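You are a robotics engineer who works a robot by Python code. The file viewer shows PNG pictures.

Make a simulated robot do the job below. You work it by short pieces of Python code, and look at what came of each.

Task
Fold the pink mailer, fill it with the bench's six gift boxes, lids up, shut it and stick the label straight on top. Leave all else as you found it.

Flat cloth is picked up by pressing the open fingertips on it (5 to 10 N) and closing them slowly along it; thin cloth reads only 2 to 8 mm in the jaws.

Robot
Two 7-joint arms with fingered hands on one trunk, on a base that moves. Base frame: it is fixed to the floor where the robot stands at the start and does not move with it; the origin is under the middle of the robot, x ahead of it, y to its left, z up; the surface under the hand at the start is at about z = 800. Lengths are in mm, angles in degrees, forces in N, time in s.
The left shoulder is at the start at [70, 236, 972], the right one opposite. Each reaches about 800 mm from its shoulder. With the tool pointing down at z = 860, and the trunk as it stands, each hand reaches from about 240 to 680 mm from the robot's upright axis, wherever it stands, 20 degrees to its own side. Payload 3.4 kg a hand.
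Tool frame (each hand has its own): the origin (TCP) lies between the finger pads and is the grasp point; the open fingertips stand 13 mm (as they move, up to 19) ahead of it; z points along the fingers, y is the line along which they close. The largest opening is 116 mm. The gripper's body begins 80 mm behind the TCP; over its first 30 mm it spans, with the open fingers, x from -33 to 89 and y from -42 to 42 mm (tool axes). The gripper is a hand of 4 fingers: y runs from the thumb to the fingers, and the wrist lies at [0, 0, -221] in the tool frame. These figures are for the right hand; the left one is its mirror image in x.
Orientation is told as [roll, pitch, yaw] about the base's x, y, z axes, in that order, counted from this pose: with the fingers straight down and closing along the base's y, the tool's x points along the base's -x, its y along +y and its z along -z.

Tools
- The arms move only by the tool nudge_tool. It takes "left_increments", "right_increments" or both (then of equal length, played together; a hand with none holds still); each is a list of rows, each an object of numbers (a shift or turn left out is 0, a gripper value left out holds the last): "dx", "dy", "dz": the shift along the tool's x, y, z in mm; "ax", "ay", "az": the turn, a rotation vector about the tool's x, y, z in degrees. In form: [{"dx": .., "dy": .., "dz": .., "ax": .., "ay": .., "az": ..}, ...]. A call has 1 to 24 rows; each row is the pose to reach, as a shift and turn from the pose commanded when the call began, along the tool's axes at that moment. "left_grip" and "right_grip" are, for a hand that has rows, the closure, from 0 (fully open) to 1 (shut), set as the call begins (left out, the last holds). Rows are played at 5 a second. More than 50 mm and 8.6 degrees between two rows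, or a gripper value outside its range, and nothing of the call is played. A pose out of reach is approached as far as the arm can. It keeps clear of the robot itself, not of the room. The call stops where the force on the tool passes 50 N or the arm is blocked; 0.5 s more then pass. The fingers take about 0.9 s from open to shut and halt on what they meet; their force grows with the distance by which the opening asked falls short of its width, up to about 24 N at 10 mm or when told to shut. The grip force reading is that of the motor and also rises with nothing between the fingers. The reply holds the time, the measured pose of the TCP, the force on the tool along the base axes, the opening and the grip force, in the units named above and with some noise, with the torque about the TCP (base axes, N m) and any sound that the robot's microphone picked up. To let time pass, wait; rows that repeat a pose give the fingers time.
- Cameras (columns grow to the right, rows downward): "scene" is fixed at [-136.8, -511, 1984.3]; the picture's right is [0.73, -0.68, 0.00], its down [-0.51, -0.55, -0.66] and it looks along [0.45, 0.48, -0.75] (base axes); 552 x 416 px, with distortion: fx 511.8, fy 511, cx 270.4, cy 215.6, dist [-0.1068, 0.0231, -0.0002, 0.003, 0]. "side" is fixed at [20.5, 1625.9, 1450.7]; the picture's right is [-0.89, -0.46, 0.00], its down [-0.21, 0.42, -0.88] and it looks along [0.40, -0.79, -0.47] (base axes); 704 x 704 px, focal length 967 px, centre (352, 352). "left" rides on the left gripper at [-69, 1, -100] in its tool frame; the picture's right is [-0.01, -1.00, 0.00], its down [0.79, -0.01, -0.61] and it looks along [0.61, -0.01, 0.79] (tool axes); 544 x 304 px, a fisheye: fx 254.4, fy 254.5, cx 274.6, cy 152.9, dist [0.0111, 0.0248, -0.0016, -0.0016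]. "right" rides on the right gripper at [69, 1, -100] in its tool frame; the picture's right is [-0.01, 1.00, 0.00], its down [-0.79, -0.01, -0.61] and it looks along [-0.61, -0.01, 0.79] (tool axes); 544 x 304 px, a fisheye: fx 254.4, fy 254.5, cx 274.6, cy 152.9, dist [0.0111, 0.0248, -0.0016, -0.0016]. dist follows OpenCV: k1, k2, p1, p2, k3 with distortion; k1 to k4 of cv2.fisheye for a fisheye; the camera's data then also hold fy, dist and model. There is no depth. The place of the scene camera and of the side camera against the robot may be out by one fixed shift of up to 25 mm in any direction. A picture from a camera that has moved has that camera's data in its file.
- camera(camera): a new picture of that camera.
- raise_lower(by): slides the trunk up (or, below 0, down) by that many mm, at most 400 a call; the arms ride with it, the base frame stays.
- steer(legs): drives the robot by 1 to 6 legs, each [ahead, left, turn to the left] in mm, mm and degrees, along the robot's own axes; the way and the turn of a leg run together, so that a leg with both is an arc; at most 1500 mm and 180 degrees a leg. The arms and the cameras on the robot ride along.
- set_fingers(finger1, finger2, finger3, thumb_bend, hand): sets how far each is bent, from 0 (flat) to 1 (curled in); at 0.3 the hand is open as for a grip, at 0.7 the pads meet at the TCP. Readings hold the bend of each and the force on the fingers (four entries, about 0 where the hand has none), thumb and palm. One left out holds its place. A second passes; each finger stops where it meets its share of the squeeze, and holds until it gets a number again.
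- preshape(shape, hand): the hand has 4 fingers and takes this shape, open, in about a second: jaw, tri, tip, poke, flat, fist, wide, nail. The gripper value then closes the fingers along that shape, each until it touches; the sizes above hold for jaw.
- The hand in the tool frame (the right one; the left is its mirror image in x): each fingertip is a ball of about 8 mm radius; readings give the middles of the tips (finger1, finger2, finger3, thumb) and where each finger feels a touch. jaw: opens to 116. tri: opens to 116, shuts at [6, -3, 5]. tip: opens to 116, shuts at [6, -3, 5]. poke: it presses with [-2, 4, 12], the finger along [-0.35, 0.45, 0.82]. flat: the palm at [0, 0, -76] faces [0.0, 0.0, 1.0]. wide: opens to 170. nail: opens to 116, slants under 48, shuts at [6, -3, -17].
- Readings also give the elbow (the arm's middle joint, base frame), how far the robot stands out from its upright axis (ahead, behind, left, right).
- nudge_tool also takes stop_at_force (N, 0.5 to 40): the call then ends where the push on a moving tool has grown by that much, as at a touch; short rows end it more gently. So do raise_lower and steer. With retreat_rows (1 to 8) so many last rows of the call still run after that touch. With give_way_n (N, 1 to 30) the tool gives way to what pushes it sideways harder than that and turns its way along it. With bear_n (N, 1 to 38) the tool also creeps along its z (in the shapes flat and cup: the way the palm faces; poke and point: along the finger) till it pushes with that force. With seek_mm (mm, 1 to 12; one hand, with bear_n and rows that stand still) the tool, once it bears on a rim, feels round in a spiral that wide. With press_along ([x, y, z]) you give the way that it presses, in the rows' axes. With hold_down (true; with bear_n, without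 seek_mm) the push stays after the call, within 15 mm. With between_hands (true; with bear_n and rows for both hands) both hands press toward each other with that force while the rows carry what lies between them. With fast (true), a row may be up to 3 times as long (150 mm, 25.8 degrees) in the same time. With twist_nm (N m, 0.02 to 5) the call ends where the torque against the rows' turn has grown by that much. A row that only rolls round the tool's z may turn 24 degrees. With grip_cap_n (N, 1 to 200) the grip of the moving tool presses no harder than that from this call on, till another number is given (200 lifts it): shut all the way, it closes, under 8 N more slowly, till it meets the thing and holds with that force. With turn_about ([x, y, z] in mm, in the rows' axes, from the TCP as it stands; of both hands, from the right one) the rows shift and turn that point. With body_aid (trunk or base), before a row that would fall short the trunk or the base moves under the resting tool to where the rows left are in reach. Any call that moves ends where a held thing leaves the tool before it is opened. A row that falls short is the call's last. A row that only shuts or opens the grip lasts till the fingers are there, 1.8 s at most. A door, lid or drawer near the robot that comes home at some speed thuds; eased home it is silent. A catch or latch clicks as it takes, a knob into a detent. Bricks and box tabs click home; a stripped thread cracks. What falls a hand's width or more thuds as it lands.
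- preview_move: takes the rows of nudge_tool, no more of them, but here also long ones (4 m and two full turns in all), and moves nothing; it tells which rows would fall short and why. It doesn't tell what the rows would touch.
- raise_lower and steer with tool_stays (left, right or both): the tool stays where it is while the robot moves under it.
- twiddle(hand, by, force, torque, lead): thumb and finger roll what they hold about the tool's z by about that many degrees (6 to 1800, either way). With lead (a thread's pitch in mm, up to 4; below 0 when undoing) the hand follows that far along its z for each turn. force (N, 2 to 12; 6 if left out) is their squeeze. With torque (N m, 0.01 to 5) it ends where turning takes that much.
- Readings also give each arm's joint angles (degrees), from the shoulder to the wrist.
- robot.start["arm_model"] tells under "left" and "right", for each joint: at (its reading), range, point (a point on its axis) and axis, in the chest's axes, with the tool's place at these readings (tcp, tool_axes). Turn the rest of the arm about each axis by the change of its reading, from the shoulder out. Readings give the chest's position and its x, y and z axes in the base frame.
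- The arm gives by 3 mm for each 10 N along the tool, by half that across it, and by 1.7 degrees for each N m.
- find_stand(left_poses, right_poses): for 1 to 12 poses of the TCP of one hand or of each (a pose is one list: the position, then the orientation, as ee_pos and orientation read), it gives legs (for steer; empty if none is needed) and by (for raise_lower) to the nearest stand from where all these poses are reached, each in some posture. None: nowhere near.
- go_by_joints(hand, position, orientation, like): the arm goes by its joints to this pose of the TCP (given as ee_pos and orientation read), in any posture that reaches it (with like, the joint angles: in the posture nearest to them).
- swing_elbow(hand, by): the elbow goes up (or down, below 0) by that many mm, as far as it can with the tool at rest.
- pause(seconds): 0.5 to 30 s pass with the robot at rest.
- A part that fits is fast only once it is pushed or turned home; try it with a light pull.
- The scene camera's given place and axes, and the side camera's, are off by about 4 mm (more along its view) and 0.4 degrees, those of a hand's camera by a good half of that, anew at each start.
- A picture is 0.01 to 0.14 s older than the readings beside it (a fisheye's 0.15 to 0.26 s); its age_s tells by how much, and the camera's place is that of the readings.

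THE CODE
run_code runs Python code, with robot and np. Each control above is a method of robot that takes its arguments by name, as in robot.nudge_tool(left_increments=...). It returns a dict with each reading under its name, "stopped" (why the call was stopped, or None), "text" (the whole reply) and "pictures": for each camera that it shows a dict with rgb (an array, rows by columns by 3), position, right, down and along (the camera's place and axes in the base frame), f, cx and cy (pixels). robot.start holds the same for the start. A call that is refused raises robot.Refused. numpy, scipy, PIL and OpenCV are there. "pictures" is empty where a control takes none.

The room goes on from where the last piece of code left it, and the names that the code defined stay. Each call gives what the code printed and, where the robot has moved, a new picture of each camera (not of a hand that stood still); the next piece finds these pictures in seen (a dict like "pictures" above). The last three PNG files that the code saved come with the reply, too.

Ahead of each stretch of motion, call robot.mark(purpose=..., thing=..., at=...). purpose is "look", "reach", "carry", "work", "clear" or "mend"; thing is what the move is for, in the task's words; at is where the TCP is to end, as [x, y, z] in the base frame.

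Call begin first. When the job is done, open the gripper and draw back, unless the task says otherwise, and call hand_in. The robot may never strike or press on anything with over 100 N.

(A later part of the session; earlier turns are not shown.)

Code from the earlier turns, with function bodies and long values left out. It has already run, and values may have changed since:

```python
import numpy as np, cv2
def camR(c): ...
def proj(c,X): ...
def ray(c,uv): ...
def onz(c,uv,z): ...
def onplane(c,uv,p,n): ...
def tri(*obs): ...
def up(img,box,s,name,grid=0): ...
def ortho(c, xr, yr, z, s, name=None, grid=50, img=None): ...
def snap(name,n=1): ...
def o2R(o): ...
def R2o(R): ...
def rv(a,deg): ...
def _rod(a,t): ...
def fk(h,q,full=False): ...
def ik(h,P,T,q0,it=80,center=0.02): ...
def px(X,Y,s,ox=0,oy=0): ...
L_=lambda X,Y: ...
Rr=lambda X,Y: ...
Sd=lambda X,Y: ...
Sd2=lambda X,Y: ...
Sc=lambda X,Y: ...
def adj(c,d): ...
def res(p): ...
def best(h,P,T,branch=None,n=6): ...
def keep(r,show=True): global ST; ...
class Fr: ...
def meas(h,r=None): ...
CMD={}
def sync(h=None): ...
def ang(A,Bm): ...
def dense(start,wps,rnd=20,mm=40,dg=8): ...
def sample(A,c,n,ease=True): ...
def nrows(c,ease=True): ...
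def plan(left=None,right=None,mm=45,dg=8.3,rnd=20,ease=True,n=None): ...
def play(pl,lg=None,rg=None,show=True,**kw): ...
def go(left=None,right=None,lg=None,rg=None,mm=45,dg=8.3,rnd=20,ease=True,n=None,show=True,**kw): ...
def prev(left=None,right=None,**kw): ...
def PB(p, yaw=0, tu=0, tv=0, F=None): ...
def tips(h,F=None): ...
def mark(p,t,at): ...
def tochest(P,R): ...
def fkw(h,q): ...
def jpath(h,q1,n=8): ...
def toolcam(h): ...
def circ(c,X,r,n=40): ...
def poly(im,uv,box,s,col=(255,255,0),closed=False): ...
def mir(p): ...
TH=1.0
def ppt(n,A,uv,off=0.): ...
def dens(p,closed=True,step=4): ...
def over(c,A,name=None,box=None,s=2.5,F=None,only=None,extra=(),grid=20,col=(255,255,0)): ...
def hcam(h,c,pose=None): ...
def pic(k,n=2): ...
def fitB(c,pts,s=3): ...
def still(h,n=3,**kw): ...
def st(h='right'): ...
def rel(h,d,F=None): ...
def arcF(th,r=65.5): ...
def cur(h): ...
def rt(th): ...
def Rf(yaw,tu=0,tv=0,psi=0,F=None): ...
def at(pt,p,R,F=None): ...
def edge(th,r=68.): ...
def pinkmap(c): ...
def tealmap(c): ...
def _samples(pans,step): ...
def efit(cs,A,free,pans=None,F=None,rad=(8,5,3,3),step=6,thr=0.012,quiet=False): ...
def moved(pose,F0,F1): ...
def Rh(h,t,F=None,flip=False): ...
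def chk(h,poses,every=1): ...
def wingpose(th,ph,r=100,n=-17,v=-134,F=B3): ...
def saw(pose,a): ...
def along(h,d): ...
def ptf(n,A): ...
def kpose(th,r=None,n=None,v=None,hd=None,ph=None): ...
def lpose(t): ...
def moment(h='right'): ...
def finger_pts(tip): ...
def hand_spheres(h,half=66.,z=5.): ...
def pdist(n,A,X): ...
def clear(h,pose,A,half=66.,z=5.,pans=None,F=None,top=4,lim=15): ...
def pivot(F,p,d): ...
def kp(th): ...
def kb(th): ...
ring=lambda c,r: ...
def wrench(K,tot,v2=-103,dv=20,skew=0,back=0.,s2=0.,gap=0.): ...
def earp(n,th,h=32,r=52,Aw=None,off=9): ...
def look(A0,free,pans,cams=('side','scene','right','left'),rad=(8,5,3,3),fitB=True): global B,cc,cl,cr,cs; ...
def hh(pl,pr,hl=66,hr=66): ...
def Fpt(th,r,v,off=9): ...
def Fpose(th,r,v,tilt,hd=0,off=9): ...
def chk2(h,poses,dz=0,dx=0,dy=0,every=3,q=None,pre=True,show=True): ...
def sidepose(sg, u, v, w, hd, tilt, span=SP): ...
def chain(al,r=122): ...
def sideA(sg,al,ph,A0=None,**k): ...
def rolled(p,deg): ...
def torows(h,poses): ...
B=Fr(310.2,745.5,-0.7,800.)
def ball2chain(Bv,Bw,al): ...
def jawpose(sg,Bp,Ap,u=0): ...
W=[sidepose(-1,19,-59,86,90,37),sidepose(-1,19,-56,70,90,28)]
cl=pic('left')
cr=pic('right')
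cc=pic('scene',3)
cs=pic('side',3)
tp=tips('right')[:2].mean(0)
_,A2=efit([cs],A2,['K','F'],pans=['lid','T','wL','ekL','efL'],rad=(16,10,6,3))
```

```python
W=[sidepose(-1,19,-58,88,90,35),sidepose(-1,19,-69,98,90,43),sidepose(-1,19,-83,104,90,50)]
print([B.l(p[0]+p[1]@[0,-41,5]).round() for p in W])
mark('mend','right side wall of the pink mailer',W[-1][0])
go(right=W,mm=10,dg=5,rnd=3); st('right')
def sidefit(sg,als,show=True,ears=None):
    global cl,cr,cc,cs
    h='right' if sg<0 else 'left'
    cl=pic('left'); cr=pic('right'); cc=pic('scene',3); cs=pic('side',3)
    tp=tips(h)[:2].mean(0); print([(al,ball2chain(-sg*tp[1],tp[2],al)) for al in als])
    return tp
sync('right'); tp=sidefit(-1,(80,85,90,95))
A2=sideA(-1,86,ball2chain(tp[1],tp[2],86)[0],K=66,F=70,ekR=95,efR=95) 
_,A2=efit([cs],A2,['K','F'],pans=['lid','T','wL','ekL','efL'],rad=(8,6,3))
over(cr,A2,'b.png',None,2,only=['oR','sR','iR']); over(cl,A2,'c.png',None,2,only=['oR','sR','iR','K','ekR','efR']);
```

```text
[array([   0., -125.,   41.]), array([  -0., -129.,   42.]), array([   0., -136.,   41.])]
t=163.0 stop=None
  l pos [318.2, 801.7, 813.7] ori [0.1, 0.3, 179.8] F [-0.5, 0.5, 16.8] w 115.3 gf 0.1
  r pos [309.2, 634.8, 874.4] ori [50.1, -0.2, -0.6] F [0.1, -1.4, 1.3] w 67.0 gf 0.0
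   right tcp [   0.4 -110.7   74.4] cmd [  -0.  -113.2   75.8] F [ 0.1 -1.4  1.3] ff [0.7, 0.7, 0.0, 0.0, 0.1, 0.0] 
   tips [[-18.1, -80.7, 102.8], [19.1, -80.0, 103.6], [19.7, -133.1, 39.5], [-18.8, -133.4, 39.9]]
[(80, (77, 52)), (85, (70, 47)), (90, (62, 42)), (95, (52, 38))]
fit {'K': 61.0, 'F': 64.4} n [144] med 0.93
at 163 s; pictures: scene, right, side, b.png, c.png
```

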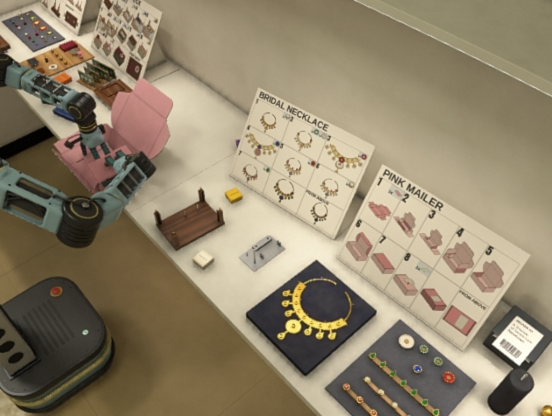

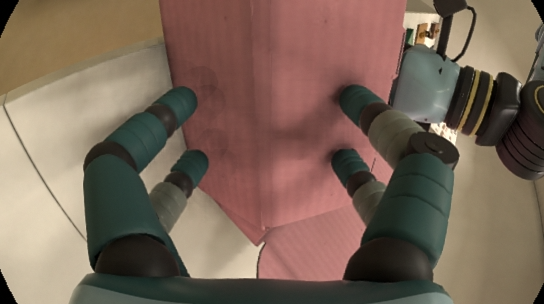

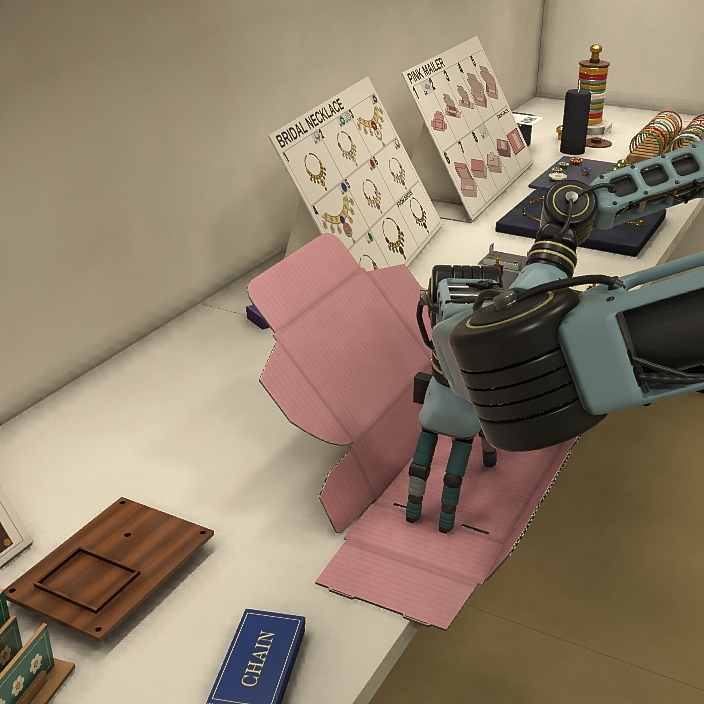

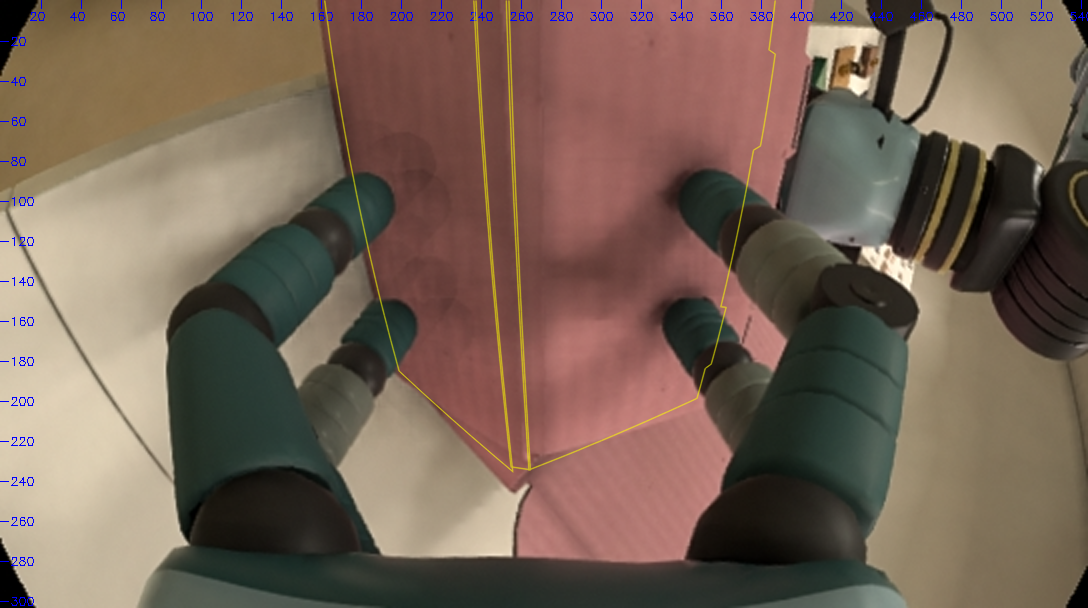

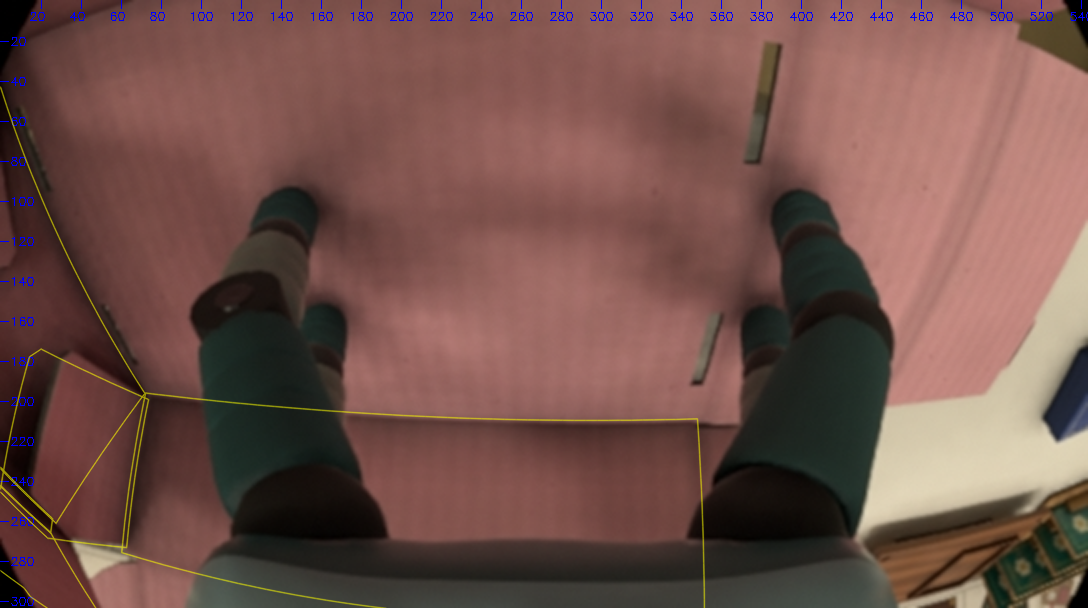

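```python
W=[sidepose(-1,19,-80,96,90,47),sidepose(-1,19,-77,86,90,43)]
print([B.l(p[0]+p[1]@[0,-41,5]).round() for p in W])
mark('work','right side wall of the pink mailer',W[-1][0])
go(right=W,mm=8,dg=4,rnd=3); st('right')
tp=sidefit(-1,(80,85,90,95))
A2=sideA(-1,89,ball2chain(tp[1],tp[2],89)[0],K=62,F=66,ekR=105,efR=105) 
_,A2=efit([cs],A2,['K','F'],pans=['lid','T','wL','ekL','efL'],rad=(8,6,3))
over(cr,A2,'b.png',None,2,only=['oR','sR','iR']); over(cl,A2,'c.png',None,2,only=['oR','sR','iR','K','ekR','efR']);
```

```text
[array([  -0., -136.,   36.]), array([  -0., -137.,   30.])]
t=164.0 stop=None
  l pos [318.2, 801.4, 813.6] ori [0.0, 0.4, 179.9] F [-0.4, -2.2, 15.8] w 115.8 gf 0.1
  r pos [308.9, 635.9, 864.0] ori [43.4, 0.0, -0.8] F [0.1, 1.8, 7.7] w 69.0 gf 0.0
   right tcp [   0.  -109.6   64. ] cmd [  -0.  -110.4   61.7] F [0.1 1.8 7.7] ff [3.0, 3.4, 0.0, 0.0, 0.0, 0.1] 
   tips [[-18.7, -73.3, 92.8], [19.0, -74.1, 93.2], [19.2, -136.0, 31.9], [-19.3, -136.1, 32.4]]
[(80, (89, 53)), (85, (84, 47)), (90, (77, 41)), (95, (69, 36))]
fit {'K': 63.3, 'F': 66.5} n [148] med 0.89
at 164 s; pictures: scene, right, side, b.png, c.png
```

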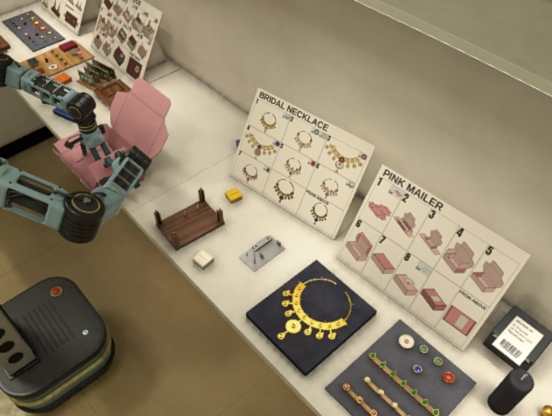

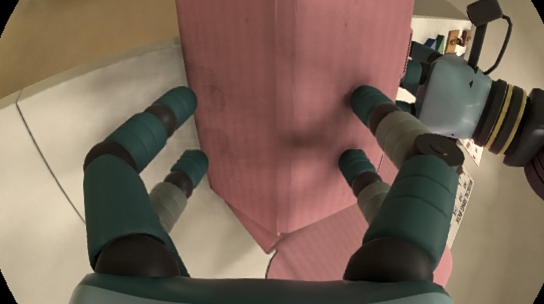

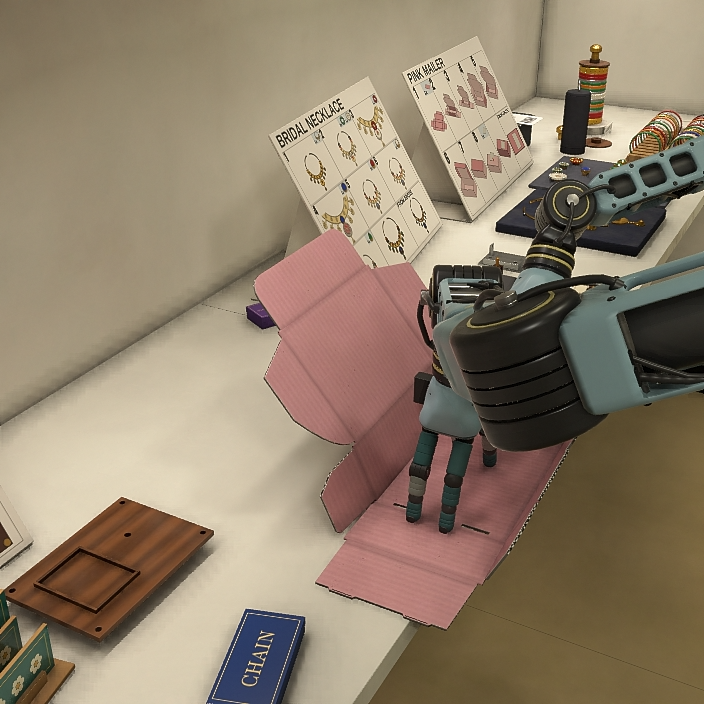

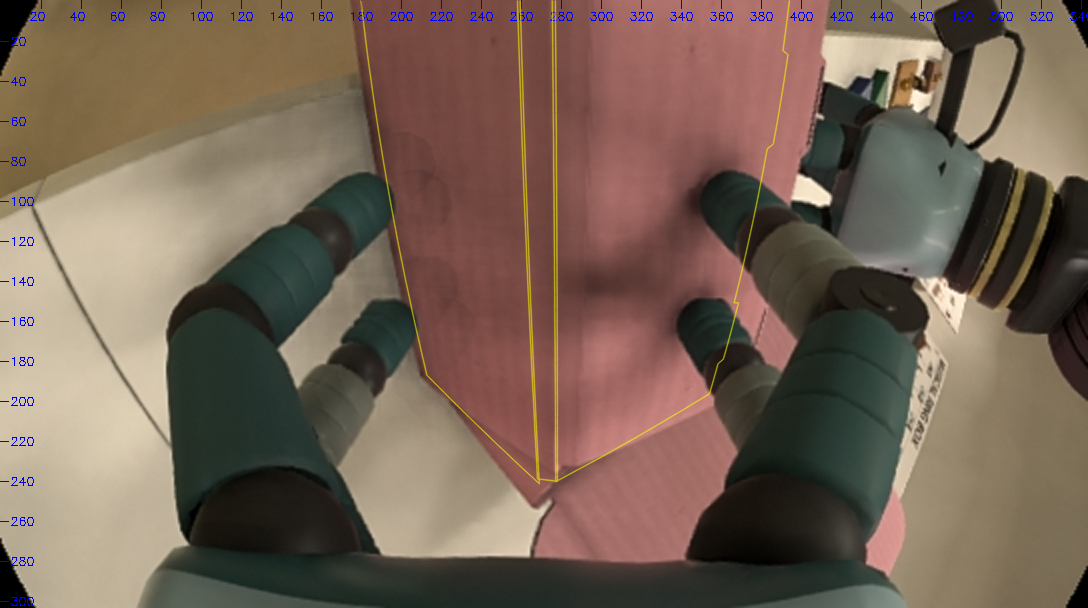

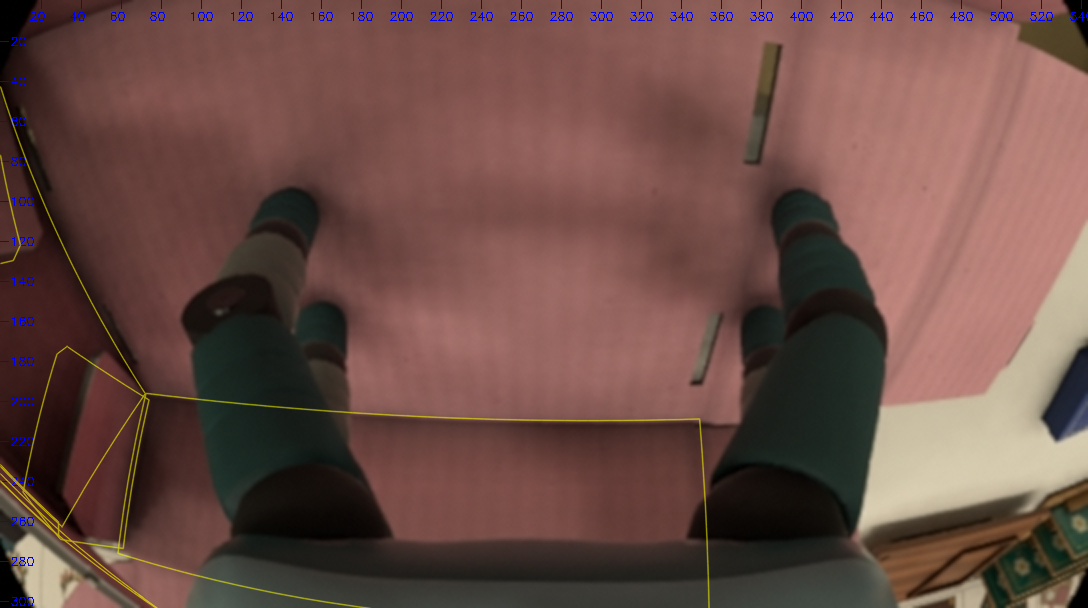

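```python
A=dict(A2); A.update(oR=94,sR=35,iR=35,ekR=117,efR=117); A={k:float(v) for k,v in A.items()}
B1,A=efit([cs,cl],A,['x','y','yaw','ekL','efL'],pans=['base','oL','iL','ekL','efL','lid'],rad=(4,3))
lr=np.array([19,-66,5.]); lfr=np.array([-19,-66,5.])
def RL(hd,t): return Rh(-hd,t,flip=True)
print(ang(CMD['left'][1],RL(90,0)))
Wa=[rel('left',[0,4,22]),at(lr,[40,175,40],RL(90,28)),at(lr,[66,212,36],RL(90,55)),at(lr,earp('ekL',-6,h=38,r=92,off=13),RL(90,72))]
We=[at(lr,earp('ekL',-6,h=36,r=64,off=13),RL(90,74)),at(lr,earp('ekL',0,h=33,r=52,off=10),RL(90,74))]
TE=[(15,32,90),(35,31,90),(55,30,89),(75,28,88),(95,26,87),(115,24,86),(135,22,85),(155,21,84),(167,21,84)]
for th,h,hd in TE: We.append(at(lr,earp('ekL',th,h=h,r=51),RL(hd,74)))
pl=plan(left=Wa,mm=40,rnd=10)
print([(i,clear('left',p,A,top=1,lim=12)) for i,p in enumerate(pl['left'])])
for th,p in zip([-6,0]+[t[0] for t in TE],We): print(th,clear('left',p,dict(A,ekL=th),top=3,lim=14),hh(p,cur('right'),66,41))
chk2('left',plan(left=Wa+We,mm=30,rnd=5)['left'],pre=False); prev(left=Wa+We,mm=30,rnd=5);
```

```text
fit {'x': 310.2, 'y': 744.2, 'yaw': -0.8, 'ekL': -7.2, 'efL': -0.8} n [124, 52] med 0.72
0.7346802173887484
[(0, []), (1, []), (2, []), (3, []), (4, []), (5, []), (6, []), (7, []), (8, []), (9, []), (10, [])]
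-6 [(2.3, 'ekL', 'f3_1')] (214.0, 'f1_0', 'f2_0')
0 [(-2.1, 'ekL', 'f3_3')] (202.7, 'f1_0', 'f2_0')
15 [(0.0, 'ekL', 'f3_0')] (201.8, 'f1_0', 'f2_1')
35 [(0.0, 'ekL', 'f3_0')] (198.0, 'f1_0', 'f2_2')
55 [(0.0, 'ekL', 'f3_0')] (188.6, 'f1_0', 'f2_7')
75 [(0.0, 'ekL', 'f3_0')] (174.4, 'f1_0', 'f2_7')
95 [(0.0, 'ekL', 'f3_0')] (157.2, 'f1_0', 'f2_7')
115 [(-0.0, 'ekL', 'f3_0')] (138.6, 'f1_0', 'f2_7')
135 [(0.0, 'ekL', 'f3_0')] (120.5, 'f1_0', 'f2_7')
155 [(-0.0, 'ekL', 'f3_0')] (105.9, 'f1_0', 'f2_7')
167 [(-0.0, 'ekL', 'f3_0'), (11.2, 'K', 'f3_0')] (100.6, 'f1_0', 'f2_7')
0 [ 65  23 -91  85  67 -77 -24] err 0.0 marg 38 elbow [-140.  317.  321.] wrist [  7.  61. 246.]
3 [ 57  45 -77  95  83 -64 -45] err 0.0 marg 49 elbow [-193.  411.  325.] wrist [ 19. 198. 271.]
6 [ 42  51 -57  82 111 -64 -80] err 0.0 marg 51 elbow [-237.  435.  302.] wrist [ 41. 329. 236.]
9 [  44   27  -34   35  116  -89 -109] err 0.0 marg 26 elbow [-188.  349.  269.] wrist [ 92. 393. 156.]
12 [ 20  32 -22  74 111 -79 -92] err 0.0 marg 36 elbow [-270.  375.  221.] wrist [ 29. 344. 171.]
15 [ 17  23 -22  79 101 -69 -86] err 0.0 marg 46 elbow [-278.  338.  198.] wrist [ 17. 269. 160.]
16 [ 19  21 -22  75 100 -69 -87] err 0.0 marg 44 elbow [-268.  328.  198.] wrist [ 26. 262. 155.]
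17 rows; every row is in reach
left fingertips at the last pose, as now bent (base frame): [[343.0, 771.0, 955.0], [380.0, 774.0, 955.0], [377.0, 811.0, 828.0], [339.0, 807.0, 828.0]]
at 164 s; pictures: scene, side
```

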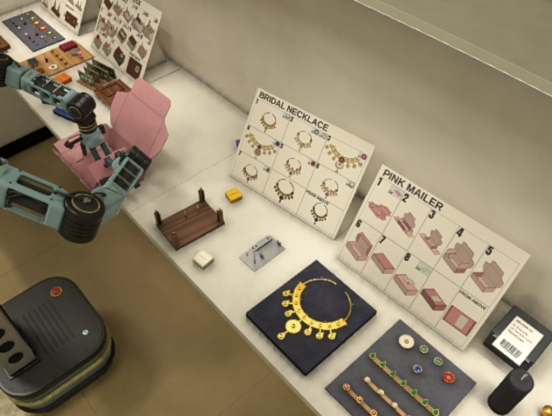

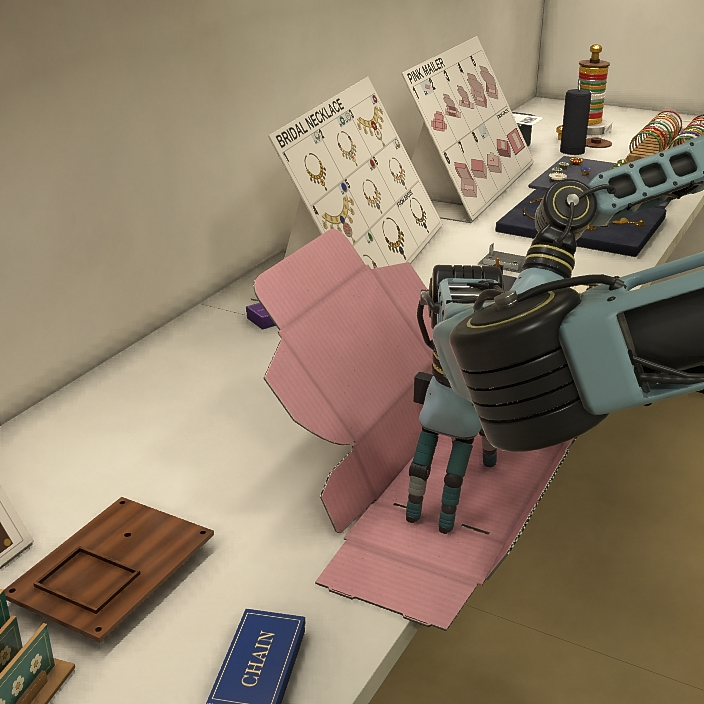

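```python
B=Fr(310.2,744.8,-0.75,800.); A={k:float(v) for k,v in A.items()}
print('rack',B.l(onz(cs,(48,628),870)).round(),B.l(onz(cs,(75,668),808)).round())
Wa=[rel('left',[0,4,22]),at(lr,[40,175,40],RL(88,28)),at(lr,[66,212,36],RL(85,55)),at(lr,earp('ekL',-7,h=38,r=92,off=13),RL(84,72))]
mark('reach','rear left ear of the pink mailer',Wa[-1][0])
go(left=Wa,mm=36,rnd=10); st('left'); st('right'); sync('left')
cs=pic('side',3); cl=pic('left'); cc=pic('scene',3)
B1,A2=efit([cs,cl,cc],A,['x','y','yaw','ekL','K'],pans=['base','oL','iL','ekL','efL','lid'],rad=(5,3))
over(cl,A2,'b.png',None,2,F=B1); over(cs,A2,'a.png',(240,200,704,660),2.2,F=B1);
```

```text
rack [193. 473.  70.] [192. 453.   8.]
t=167.0 stop=None
  l pos [410.0, 930.7, 886.7] ori [72.0, -0.2, -174.7] F [-0.3, -0.3, 0.4] w 115.6 gf 0.1
  r pos [309.0, 636.7, 863.5] ori [43.3, 0.0, -0.8] F [0.8, 0.8, 7.9] w 65.4 gf 0.2
   left tcp [ 97.4 187.2  86.7] cmd [ 95.9 185.2  88.4] F [-0.3 -0.3  0.4] ff [0.0, 0.0, 0.0, 0.0, 0.0, 0.0] 
   tips [[81.1, 160.2, 147.6], [119.5, 163.8, 147.6], [114.7, 205.1, 22.6], [77.0, 200.5, 21.9]]
   right tcp [   0.2 -108.1   63.5] cmd [ 1.000e-01 -1.097e+02  6.170e+01] F [0.8 0.8 7.9] ff [3.3, 4.0, 0.0, 0.1, 0.0, 0.0] 
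   tips [[-19.1, -76.3, 87.8], [19.7, -76.2, 87.1], [19.4, -134.5, 31.5], [-19.1, -134.7, 32.0]]
fit {'x': 310.8, 'y': 745.2, 'yaw': -0.9, 'ekL': -5.7, 'K': 64.7} n [29, 45, 135] med 0.94
at 167 s; pictures: scene, right, left, side, b.png, a.png
```

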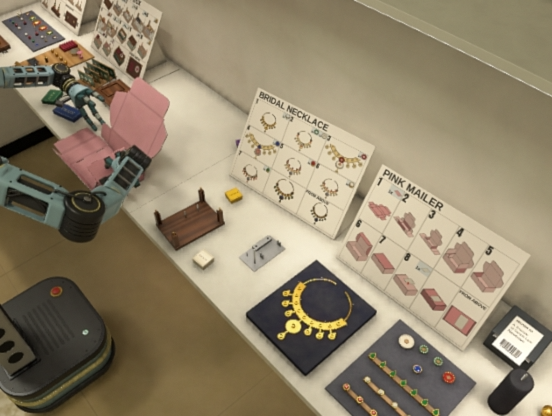

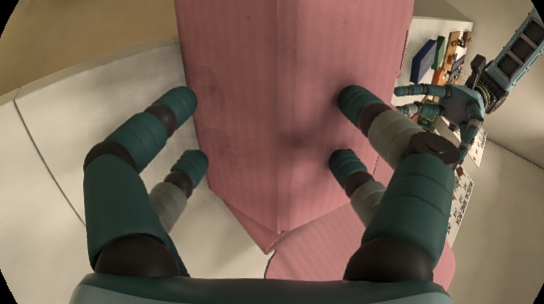

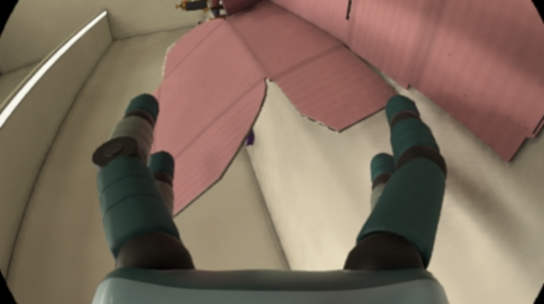

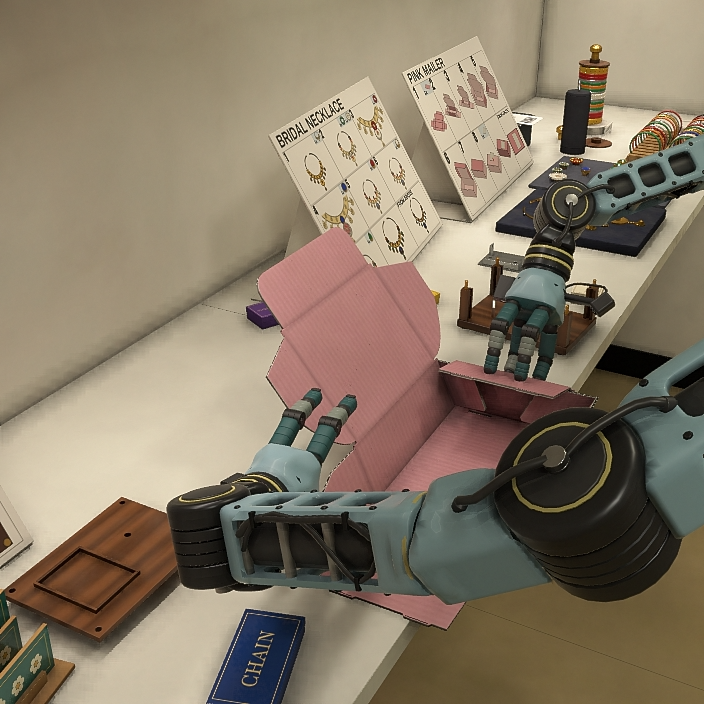

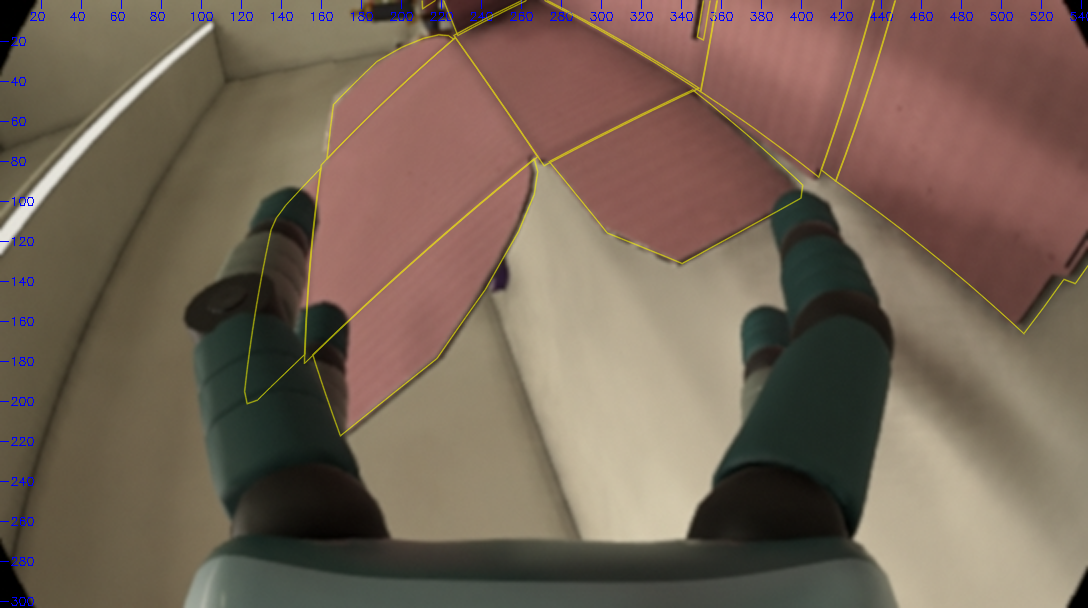

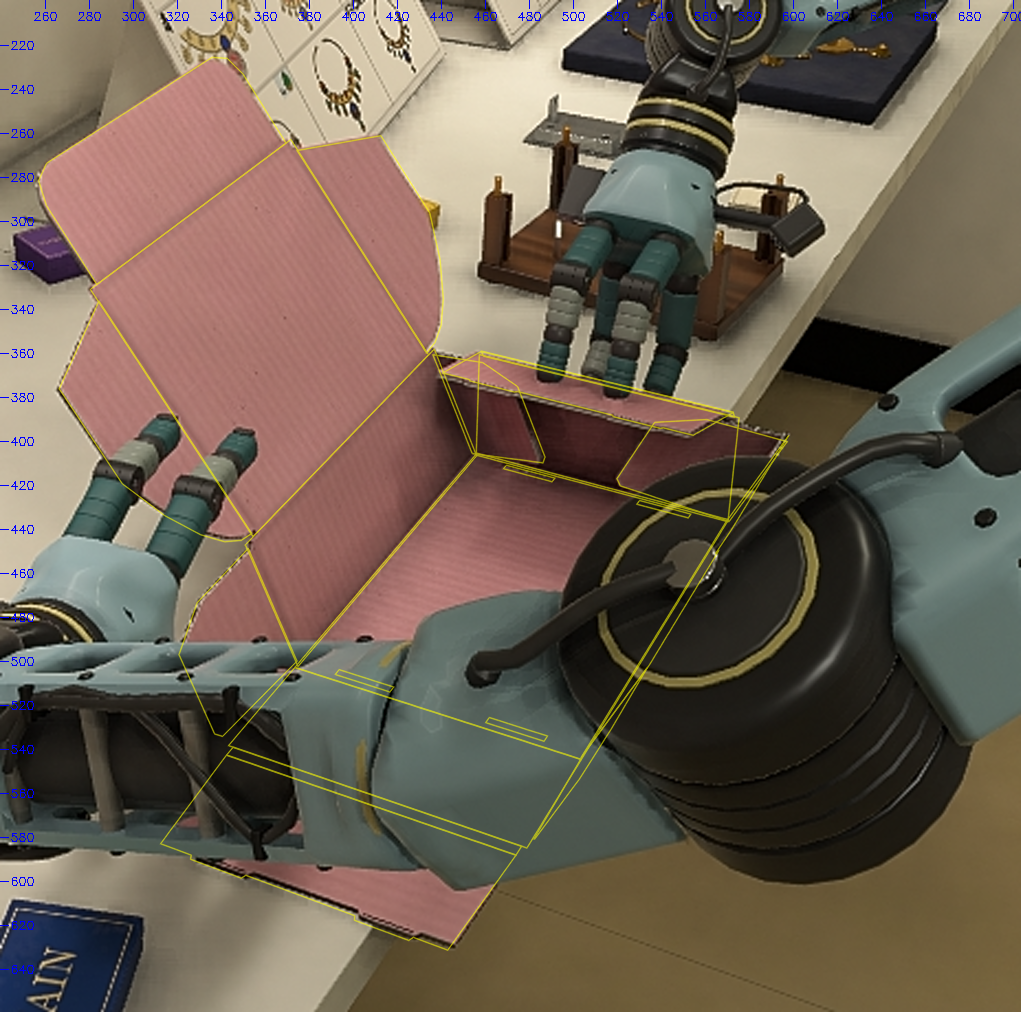

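```python
B=Fr(310.5,745,-0.8,800.); A.update(K=64.5,ekL=-6)
We=[at(lr,earp('ekL',-6,h=36,r=64,off=13),RL(87,74)),at(lr,earp('ekL',0,h=33,r=52,off=10),RL(89,74))]
for th,h,hd in TE: We.append(at(lr,earp('ekL',th,h=h,r=51),RL(hd,74)))
mark('work','rear left ear of the pink mailer',We[-1][0])
go(left=We,mm=22,rnd=5); st('left'); st('right')
cl=pic('left'); _,Ax=efit([cl],dict(A,ekL=164),['ekL'],pans=['ekL'],rad=(6,4,3)); over(cl,Ax,'c.png',None,2,only=['K','ekL','base'])
Wb=[at(lr,earp('ekL',130,h=24,r=52),RL(85,74)),at(lr,earp('ekL',95,h=26,r=54),RL(86,74)),at(lr,[15,160,44],RL(87,74)),at(lfr,[-72,207,36],RL(88,74)),at(lfr,earp('efL',-1,h=36,r=92,off=14),RL(88,74))]
pl=plan(left=Wb,mm=34,rnd=9)
print([(i,clear('left',p,dict(A,ekL=86),top=1,lim=10)) for i,p in enumerate(pl['left'])]); chk2('left',pl['left'],pre=False)
```

```text
t=169.9 stop=None
  l pos [357.9, 792.2, 893.0] ori [74.1, 0.0, -174.9] F [-1.0, 0.0, 0.7] w 115.4 gf 0.0
  r pos [309.4, 636.7, 862.7] ori [43.2, 0.0, -0.8] F [0.5, 0.0, 5.0] w 66.4 gf 0.0
   left tcp [46.7 47.9 93. ] cmd [47.8 50.  93.5] F [-1.  -0.   0.7] ff [0.0, 0.0, 0.9, 0.0, 0.0, 0.1] 
   tips [[30.0, 23.1, 154.7], [68.3, 26.6, 154.9], [64.3, 61.7, 28.6], [26.9, 58.9, 27.7]]
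   right tcp [   0.4 -108.3   62.7] cmd [-1.000e-01 -1.099e+02  6.170e+01] F [0.5 0.  5. ] ff [2.7, 2.1, 0.1, 0.1, 0.1, 0.0] 
   tips [[-18.4, -74.4, 87.2], [19.4, -76.0, 87.7], [19.6, -134.8, 30.7], [-18.9, -135.0, 31.2]]
fit {'ekL': 168.8} n [3] med 1.14
[(0, [(-9.0, 'ekL', 'f3_6')]), (1, [(-7.1, 'ekL', 'f3_2')]), (2, [(4.4, 'ekL', 'f3_0')]), (3, []), (4, []), (5, []), (6, []), (7, [])]
0 [ 29  38 -48  79 126 -55 -93] err 0.0 marg 38 elbow [-252.  393.  243.] wrist [ 16. 273. 162.]
3 [ 12  41 -23  85 118 -72 -92] err 0.0 marg 43 elbow [-308.  410.  229.] wrist [-14. 356. 170.]
6 [ -7  42  -6  92 116 -79 -96] err 0.0 marg 36 elbow [-374.  421.  226.] wrist [-77. 406. 157.]
7 [-10  40  -3  95 115 -80 -97] err 0.0 marg 35 elbow [-388.  418.  223.] wrist [-91. 405. 154.]
at 170 s; pictures: scene, left, side, c.png
```

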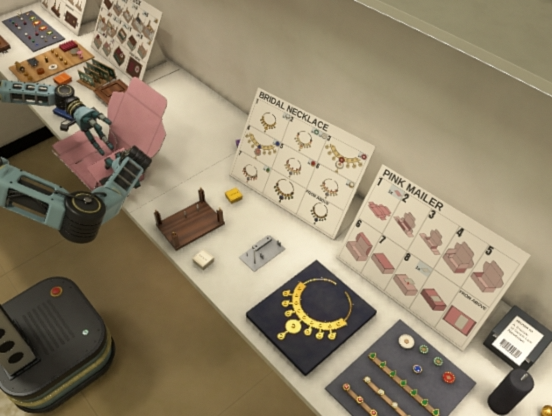

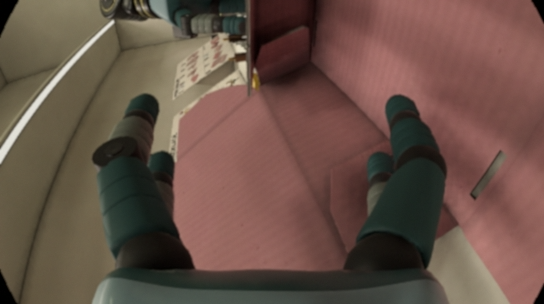

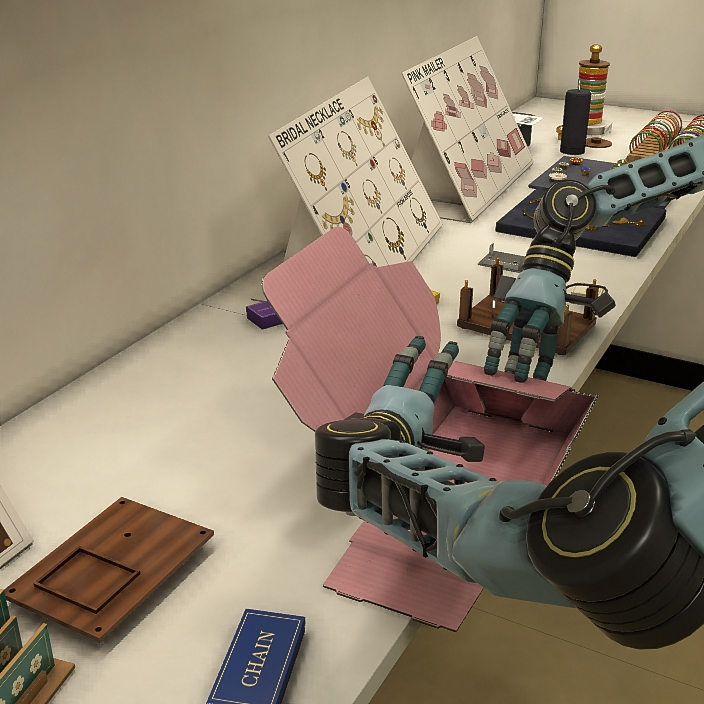

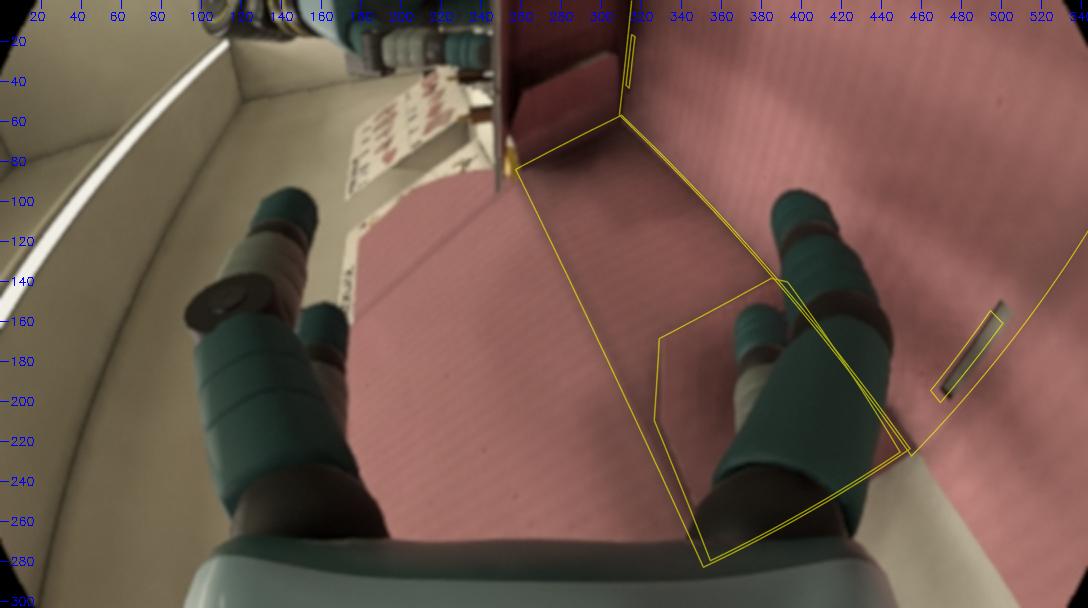

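```python
cs=pic('side',3); cc=pic('scene',3)
B1,A2=efit([cs,cl,cc],dict(A,ekL=167),['x','y','yaw','K','F'],pans=['base','oL','iL','efL','lid','T','F'],rad=(9,5,3))
B=B1; A.update(K=float(A2['K']),F=float(A2['F']))
Wb=[at(lr,earp('ekL',130,h=24,r=52),RL(85,74)),at(lr,earp('ekL',95,h=26,r=54),RL(86,74)),at(lr,[15,160,44],RL(87,74)),at(lfr,[-72,207,36],RL(88,74)),at(lfr,earp('efL',-1,h=36,r=92,off=14),RL(88,74))]
pl=plan(left=Wb,mm=30,rnd=9); n=len(pl['left']); R1=rel('right',[0,0,-5])
pl['right']=[(CMD['right'][0]+(R1[0]-CMD['right'][0])*min(1,(i+1)/2),R1[1]) for i in range(n)]
mark('reach','front left ear of the pink mailer',Wb[-1][0])
play(pl); st('left'); st('right'); sync('left')
cs=pic('side',3); cl=pic('left'); cc=pic('scene',3)
B1,A2=efit([cs,cl,cc],dict(A,ekL=86),['x','y','yaw','ekL','K','F','efL'],pans=['base','oL','iL','ekL','efL','lid','T','F'],rad=(6,4,3))
over(cl,A2,'b.png',None,2,F=B1); over(cs,A2,'a.png',(240,200,704,660),2.2,F=B1);
```

```text
fit {'x': 309.3, 'y': 741.1, 'yaw': 1.1, 'K': 65.8, 'F': 68.6} n [112, 23, 226] med 0.56
t=172.9 stop=None
  l pos [222.2, 929.1, 894.1] ori [73.9, 0.1, -176.8] F [-0.3, 0.2, -0.1] w 115.3 gf 0.0
  r pos [309.8, 636.1, 859.9] ori [43.7, 0.1, -0.7] F [-0.7, 0.1, 11.1] w 66.8 gf 0.0
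   left tcp [-83.4 189.7  94.1] cmd [-82.7 192.   93.6] F [-0.3  0.2 -0.1] ff [0.1, 0.0, 0.0, 0.1, 0.1, 0.0] 
   tips [[-101.9, 165.9, 155.7], [-63.4, 166.9, 155.9], [-65.3, 204.8, 29.2], [-102.4, 202.3, 28.8]]
   right tcp [  -1.6 -105.    59.9] cmd [  -2.5 -105.9   56.7] F [-0.7  0.1 11.1] ff [6.6, 4.6, 0.0, 0.0, 0.0, 0.0] 
   tips [[-20.0, -70.5, 85.6], [18.6, -71.8, 84.7], [16.7, -131.7, 27.6], [-21.8, -130.7, 28.2]]
fit {'x': 309.1, 'y': 742.7, 'yaw': 0.9, 'ekL': 87.0, 'K': 66.2, 'F': 69.3, 'efL': -2.4} n [166, 189, 271] med 0.52
at 173 s; pictures: scene, left, side, b.png, a.png
```

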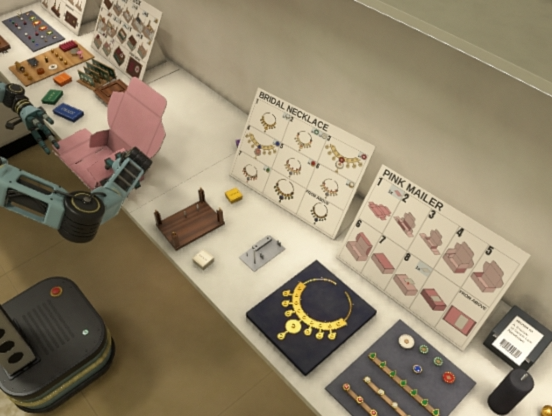

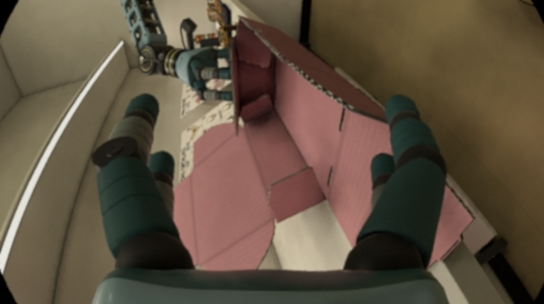

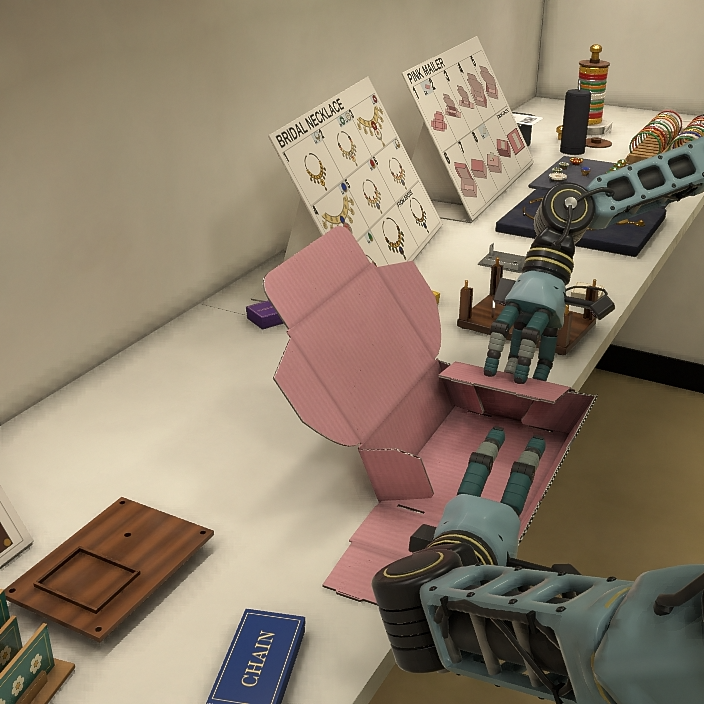

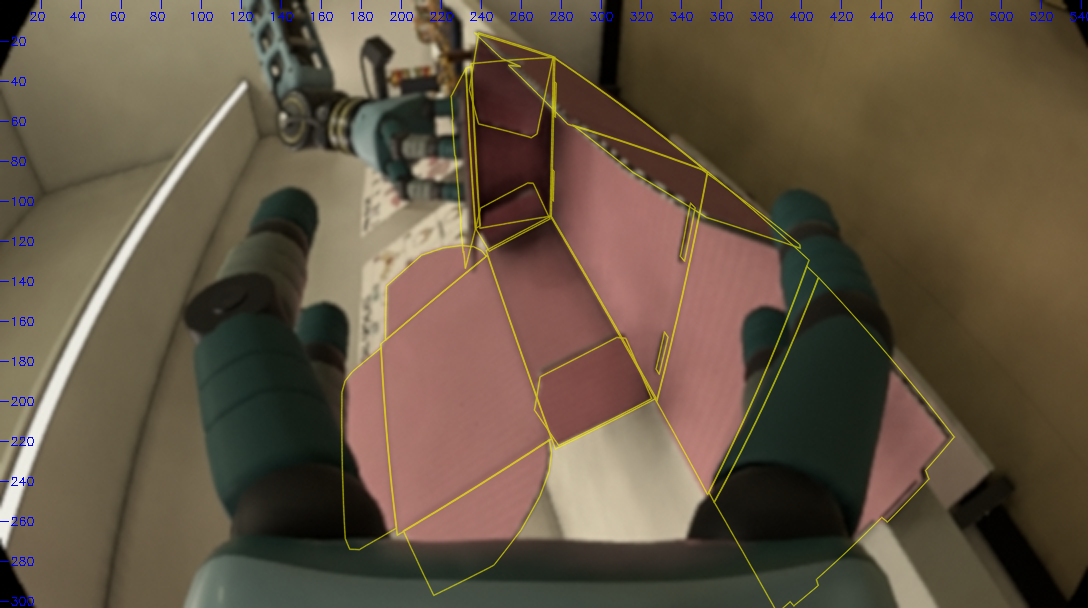

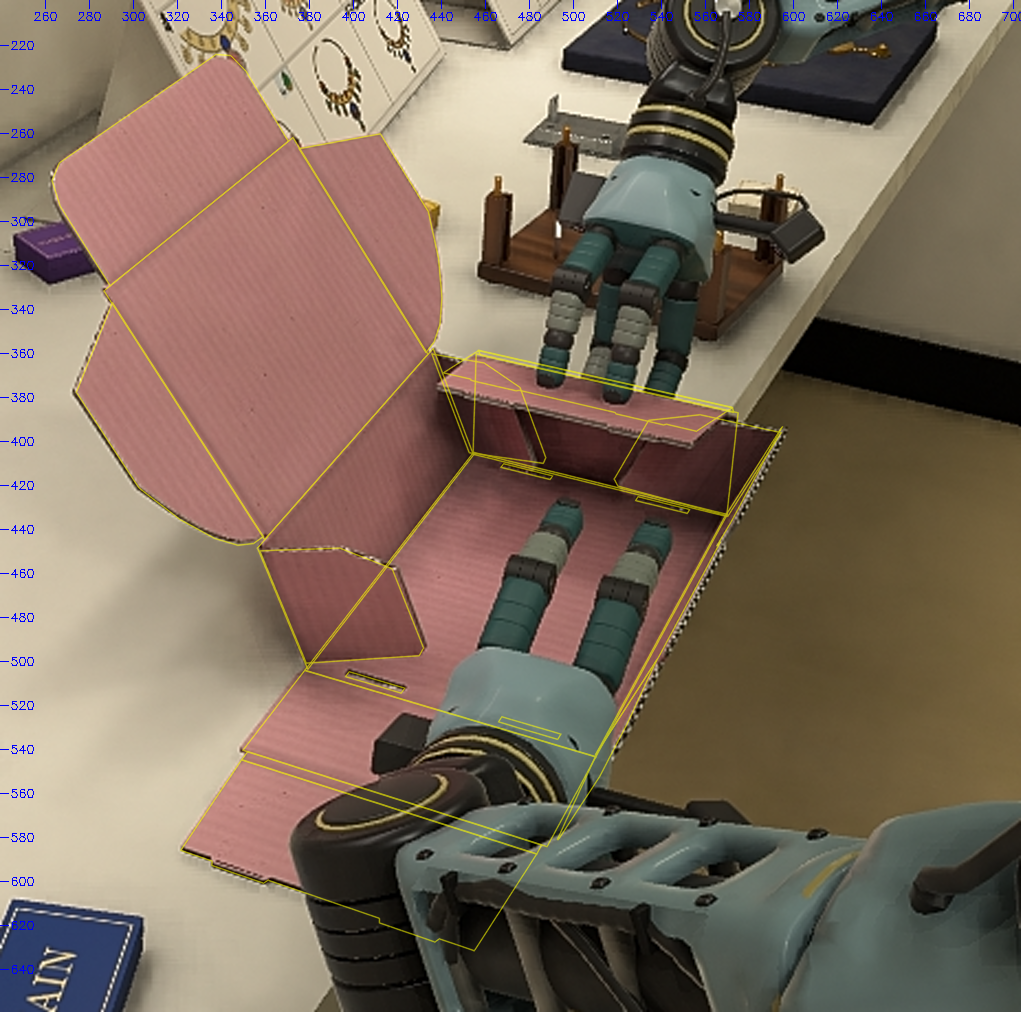

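```python
B=B1; A={k:float(v) for k,v in A2.items()}
TH_=[(-2,34,62,13,88),(1,33,52,10,88),(15,32,51,9,88),(35,31,51,9,89),(55,30,51,9,90),(75,28,51,9,91),(95,26,51,9,92),(115,25,51,9,93),(135,23,51,9,94),(155,22,51,9,95),(168,22,51,9,95)]
W=[at(lfr,earp('efL',th,h=h,r=r,off=o),RL(hd,74)) for th,h,r,o,hd in TH_]
print([(t_[0],clear('left',p,dict(A,efL=t_[0]),top=2,lim=8)) for t_,p in zip(TH_,W)])
mark('work','front left ear of the pink mailer',W[-1][0])
go(left=W,mm=22,rnd=5); st('left'); st('right')
cs=pic('side',3); cl=pic('left'); cc=pic('scene',3)
B1,A2=efit([cs,cc],dict(A,efL=166),['x','y','yaw','K','F'],pans=['base','oL','iL','ekL','lid','T','F'],rad=(9,5,3))
def RQ(t): return RL(90,t)@rv([0,0,1],-90)
def sq(w,half=66,t=84,v=90,u=0): return at((19,0,5),[u,v,w-np.cos(np.radians(t))*(113-v)],RQ(t))
print(B.R.T@RQ(84))
for K_,hf,w in [(66,66,84.6),(80,36,79.5),(90,18,74)]:
    print(K_,clear('left',sq(w),dict(A,K=K_,F=K_,ekL=87,efL=87),half=hf,top=5,lim=20))
```

```text
[(-2, [(3.1, 'efL', 'th_1')]), (1, [(-0.6, 'efL', 'th_3')]), (15, [(-0.0, 'efL', 'th_0')]), (35, [(-0.0, 'efL', 'th_0')]), (55, [(-0.0, 'efL', 'th_0')]), (75, [(-0.0, 'efL', 'th_0')]), (95, [(0.0, 'efL', 'th_0'), (4.2, 'ekL', 'f3_0')]), (115, [(-0.0, 'efL', 'th_0'), (5.4, 'ekL', 'f3_3')]), (135, [(0.0, 'efL', 'th_0')]), (155, [(0.0, 'efL', 'th_0')]), (168, [(0.0, 'efL', 'th_0')])]
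t=175.4 stop=None
  l pos [261.5, 793.9, 894.1] ori [74.1, 0.1, 176.0] F [0.4, 0.1, -0.3] w 115.4 gf 0.0
  r pos [309.9, 636.3, 859.9] ori [43.7, 0.2, -0.7] F [0.0, 0.9, 11.5] w 66.1 gf 0.0
   left tcp [-46.8  51.9  94.1] cmd [-46.4  50.   93.3] F [ 0.4  0.1 -0.3] ff [0.0, 0.0, 0.0, 0.0, 0.7, 0.1] 
   tips [[-68.0, 30.8, 155.8], [-29.7, 27.0, 156.0], [-27.0, 64.5, 29.1], [-63.5, 66.3, 29.9]]
   right tcp [  -1.  -106.4   59.9] cmd [  -2.  -107.6   56.7] F [ 0.   0.9 11.5] ff [6.2, 4.9, 0.1, 0.0, 0.1, 0.1] 
   tips [[-18.9, -73.8, 85.1], [19.8, -74.8, 85.6], [17.4, -133.2, 27.6], [-21.1, -132.3, 28.2]]
fit {'x': 309.1, 'y': 743.2, 'yaw': 1.0, 'K': 66.4, 'F': 69.5} n [121, 215] med 0.5
[[ 2.15728254e-16  1.00000000e+00  6.06085571e-17]
 [ 1.04528463e-01  3.58444556e-17 -9.94521895e-01]
 [-9.94521895e-01  2.20828221e-16 -1.04528463e-01]]
66 [(-0.4, 'ekL', 'f2_4'), (0.6, 'efL', 'f3_4')]
80 [(-0.8, 'ekL', 'f2_4'), (0.2, 'efL', 'f3_4'), (19.3, 'wL', 'f2_7')]
90 [(-1.1, 'ekL', 'f2_5'), (-0.1, 'efL', 'f3_5'), (14.9, 'wL', 'f2_7'), (16.7, 'K', 'f2_7'), (16.9, 'F', 'f3_7')]
at 175 s; pictures: scene, left, side
```

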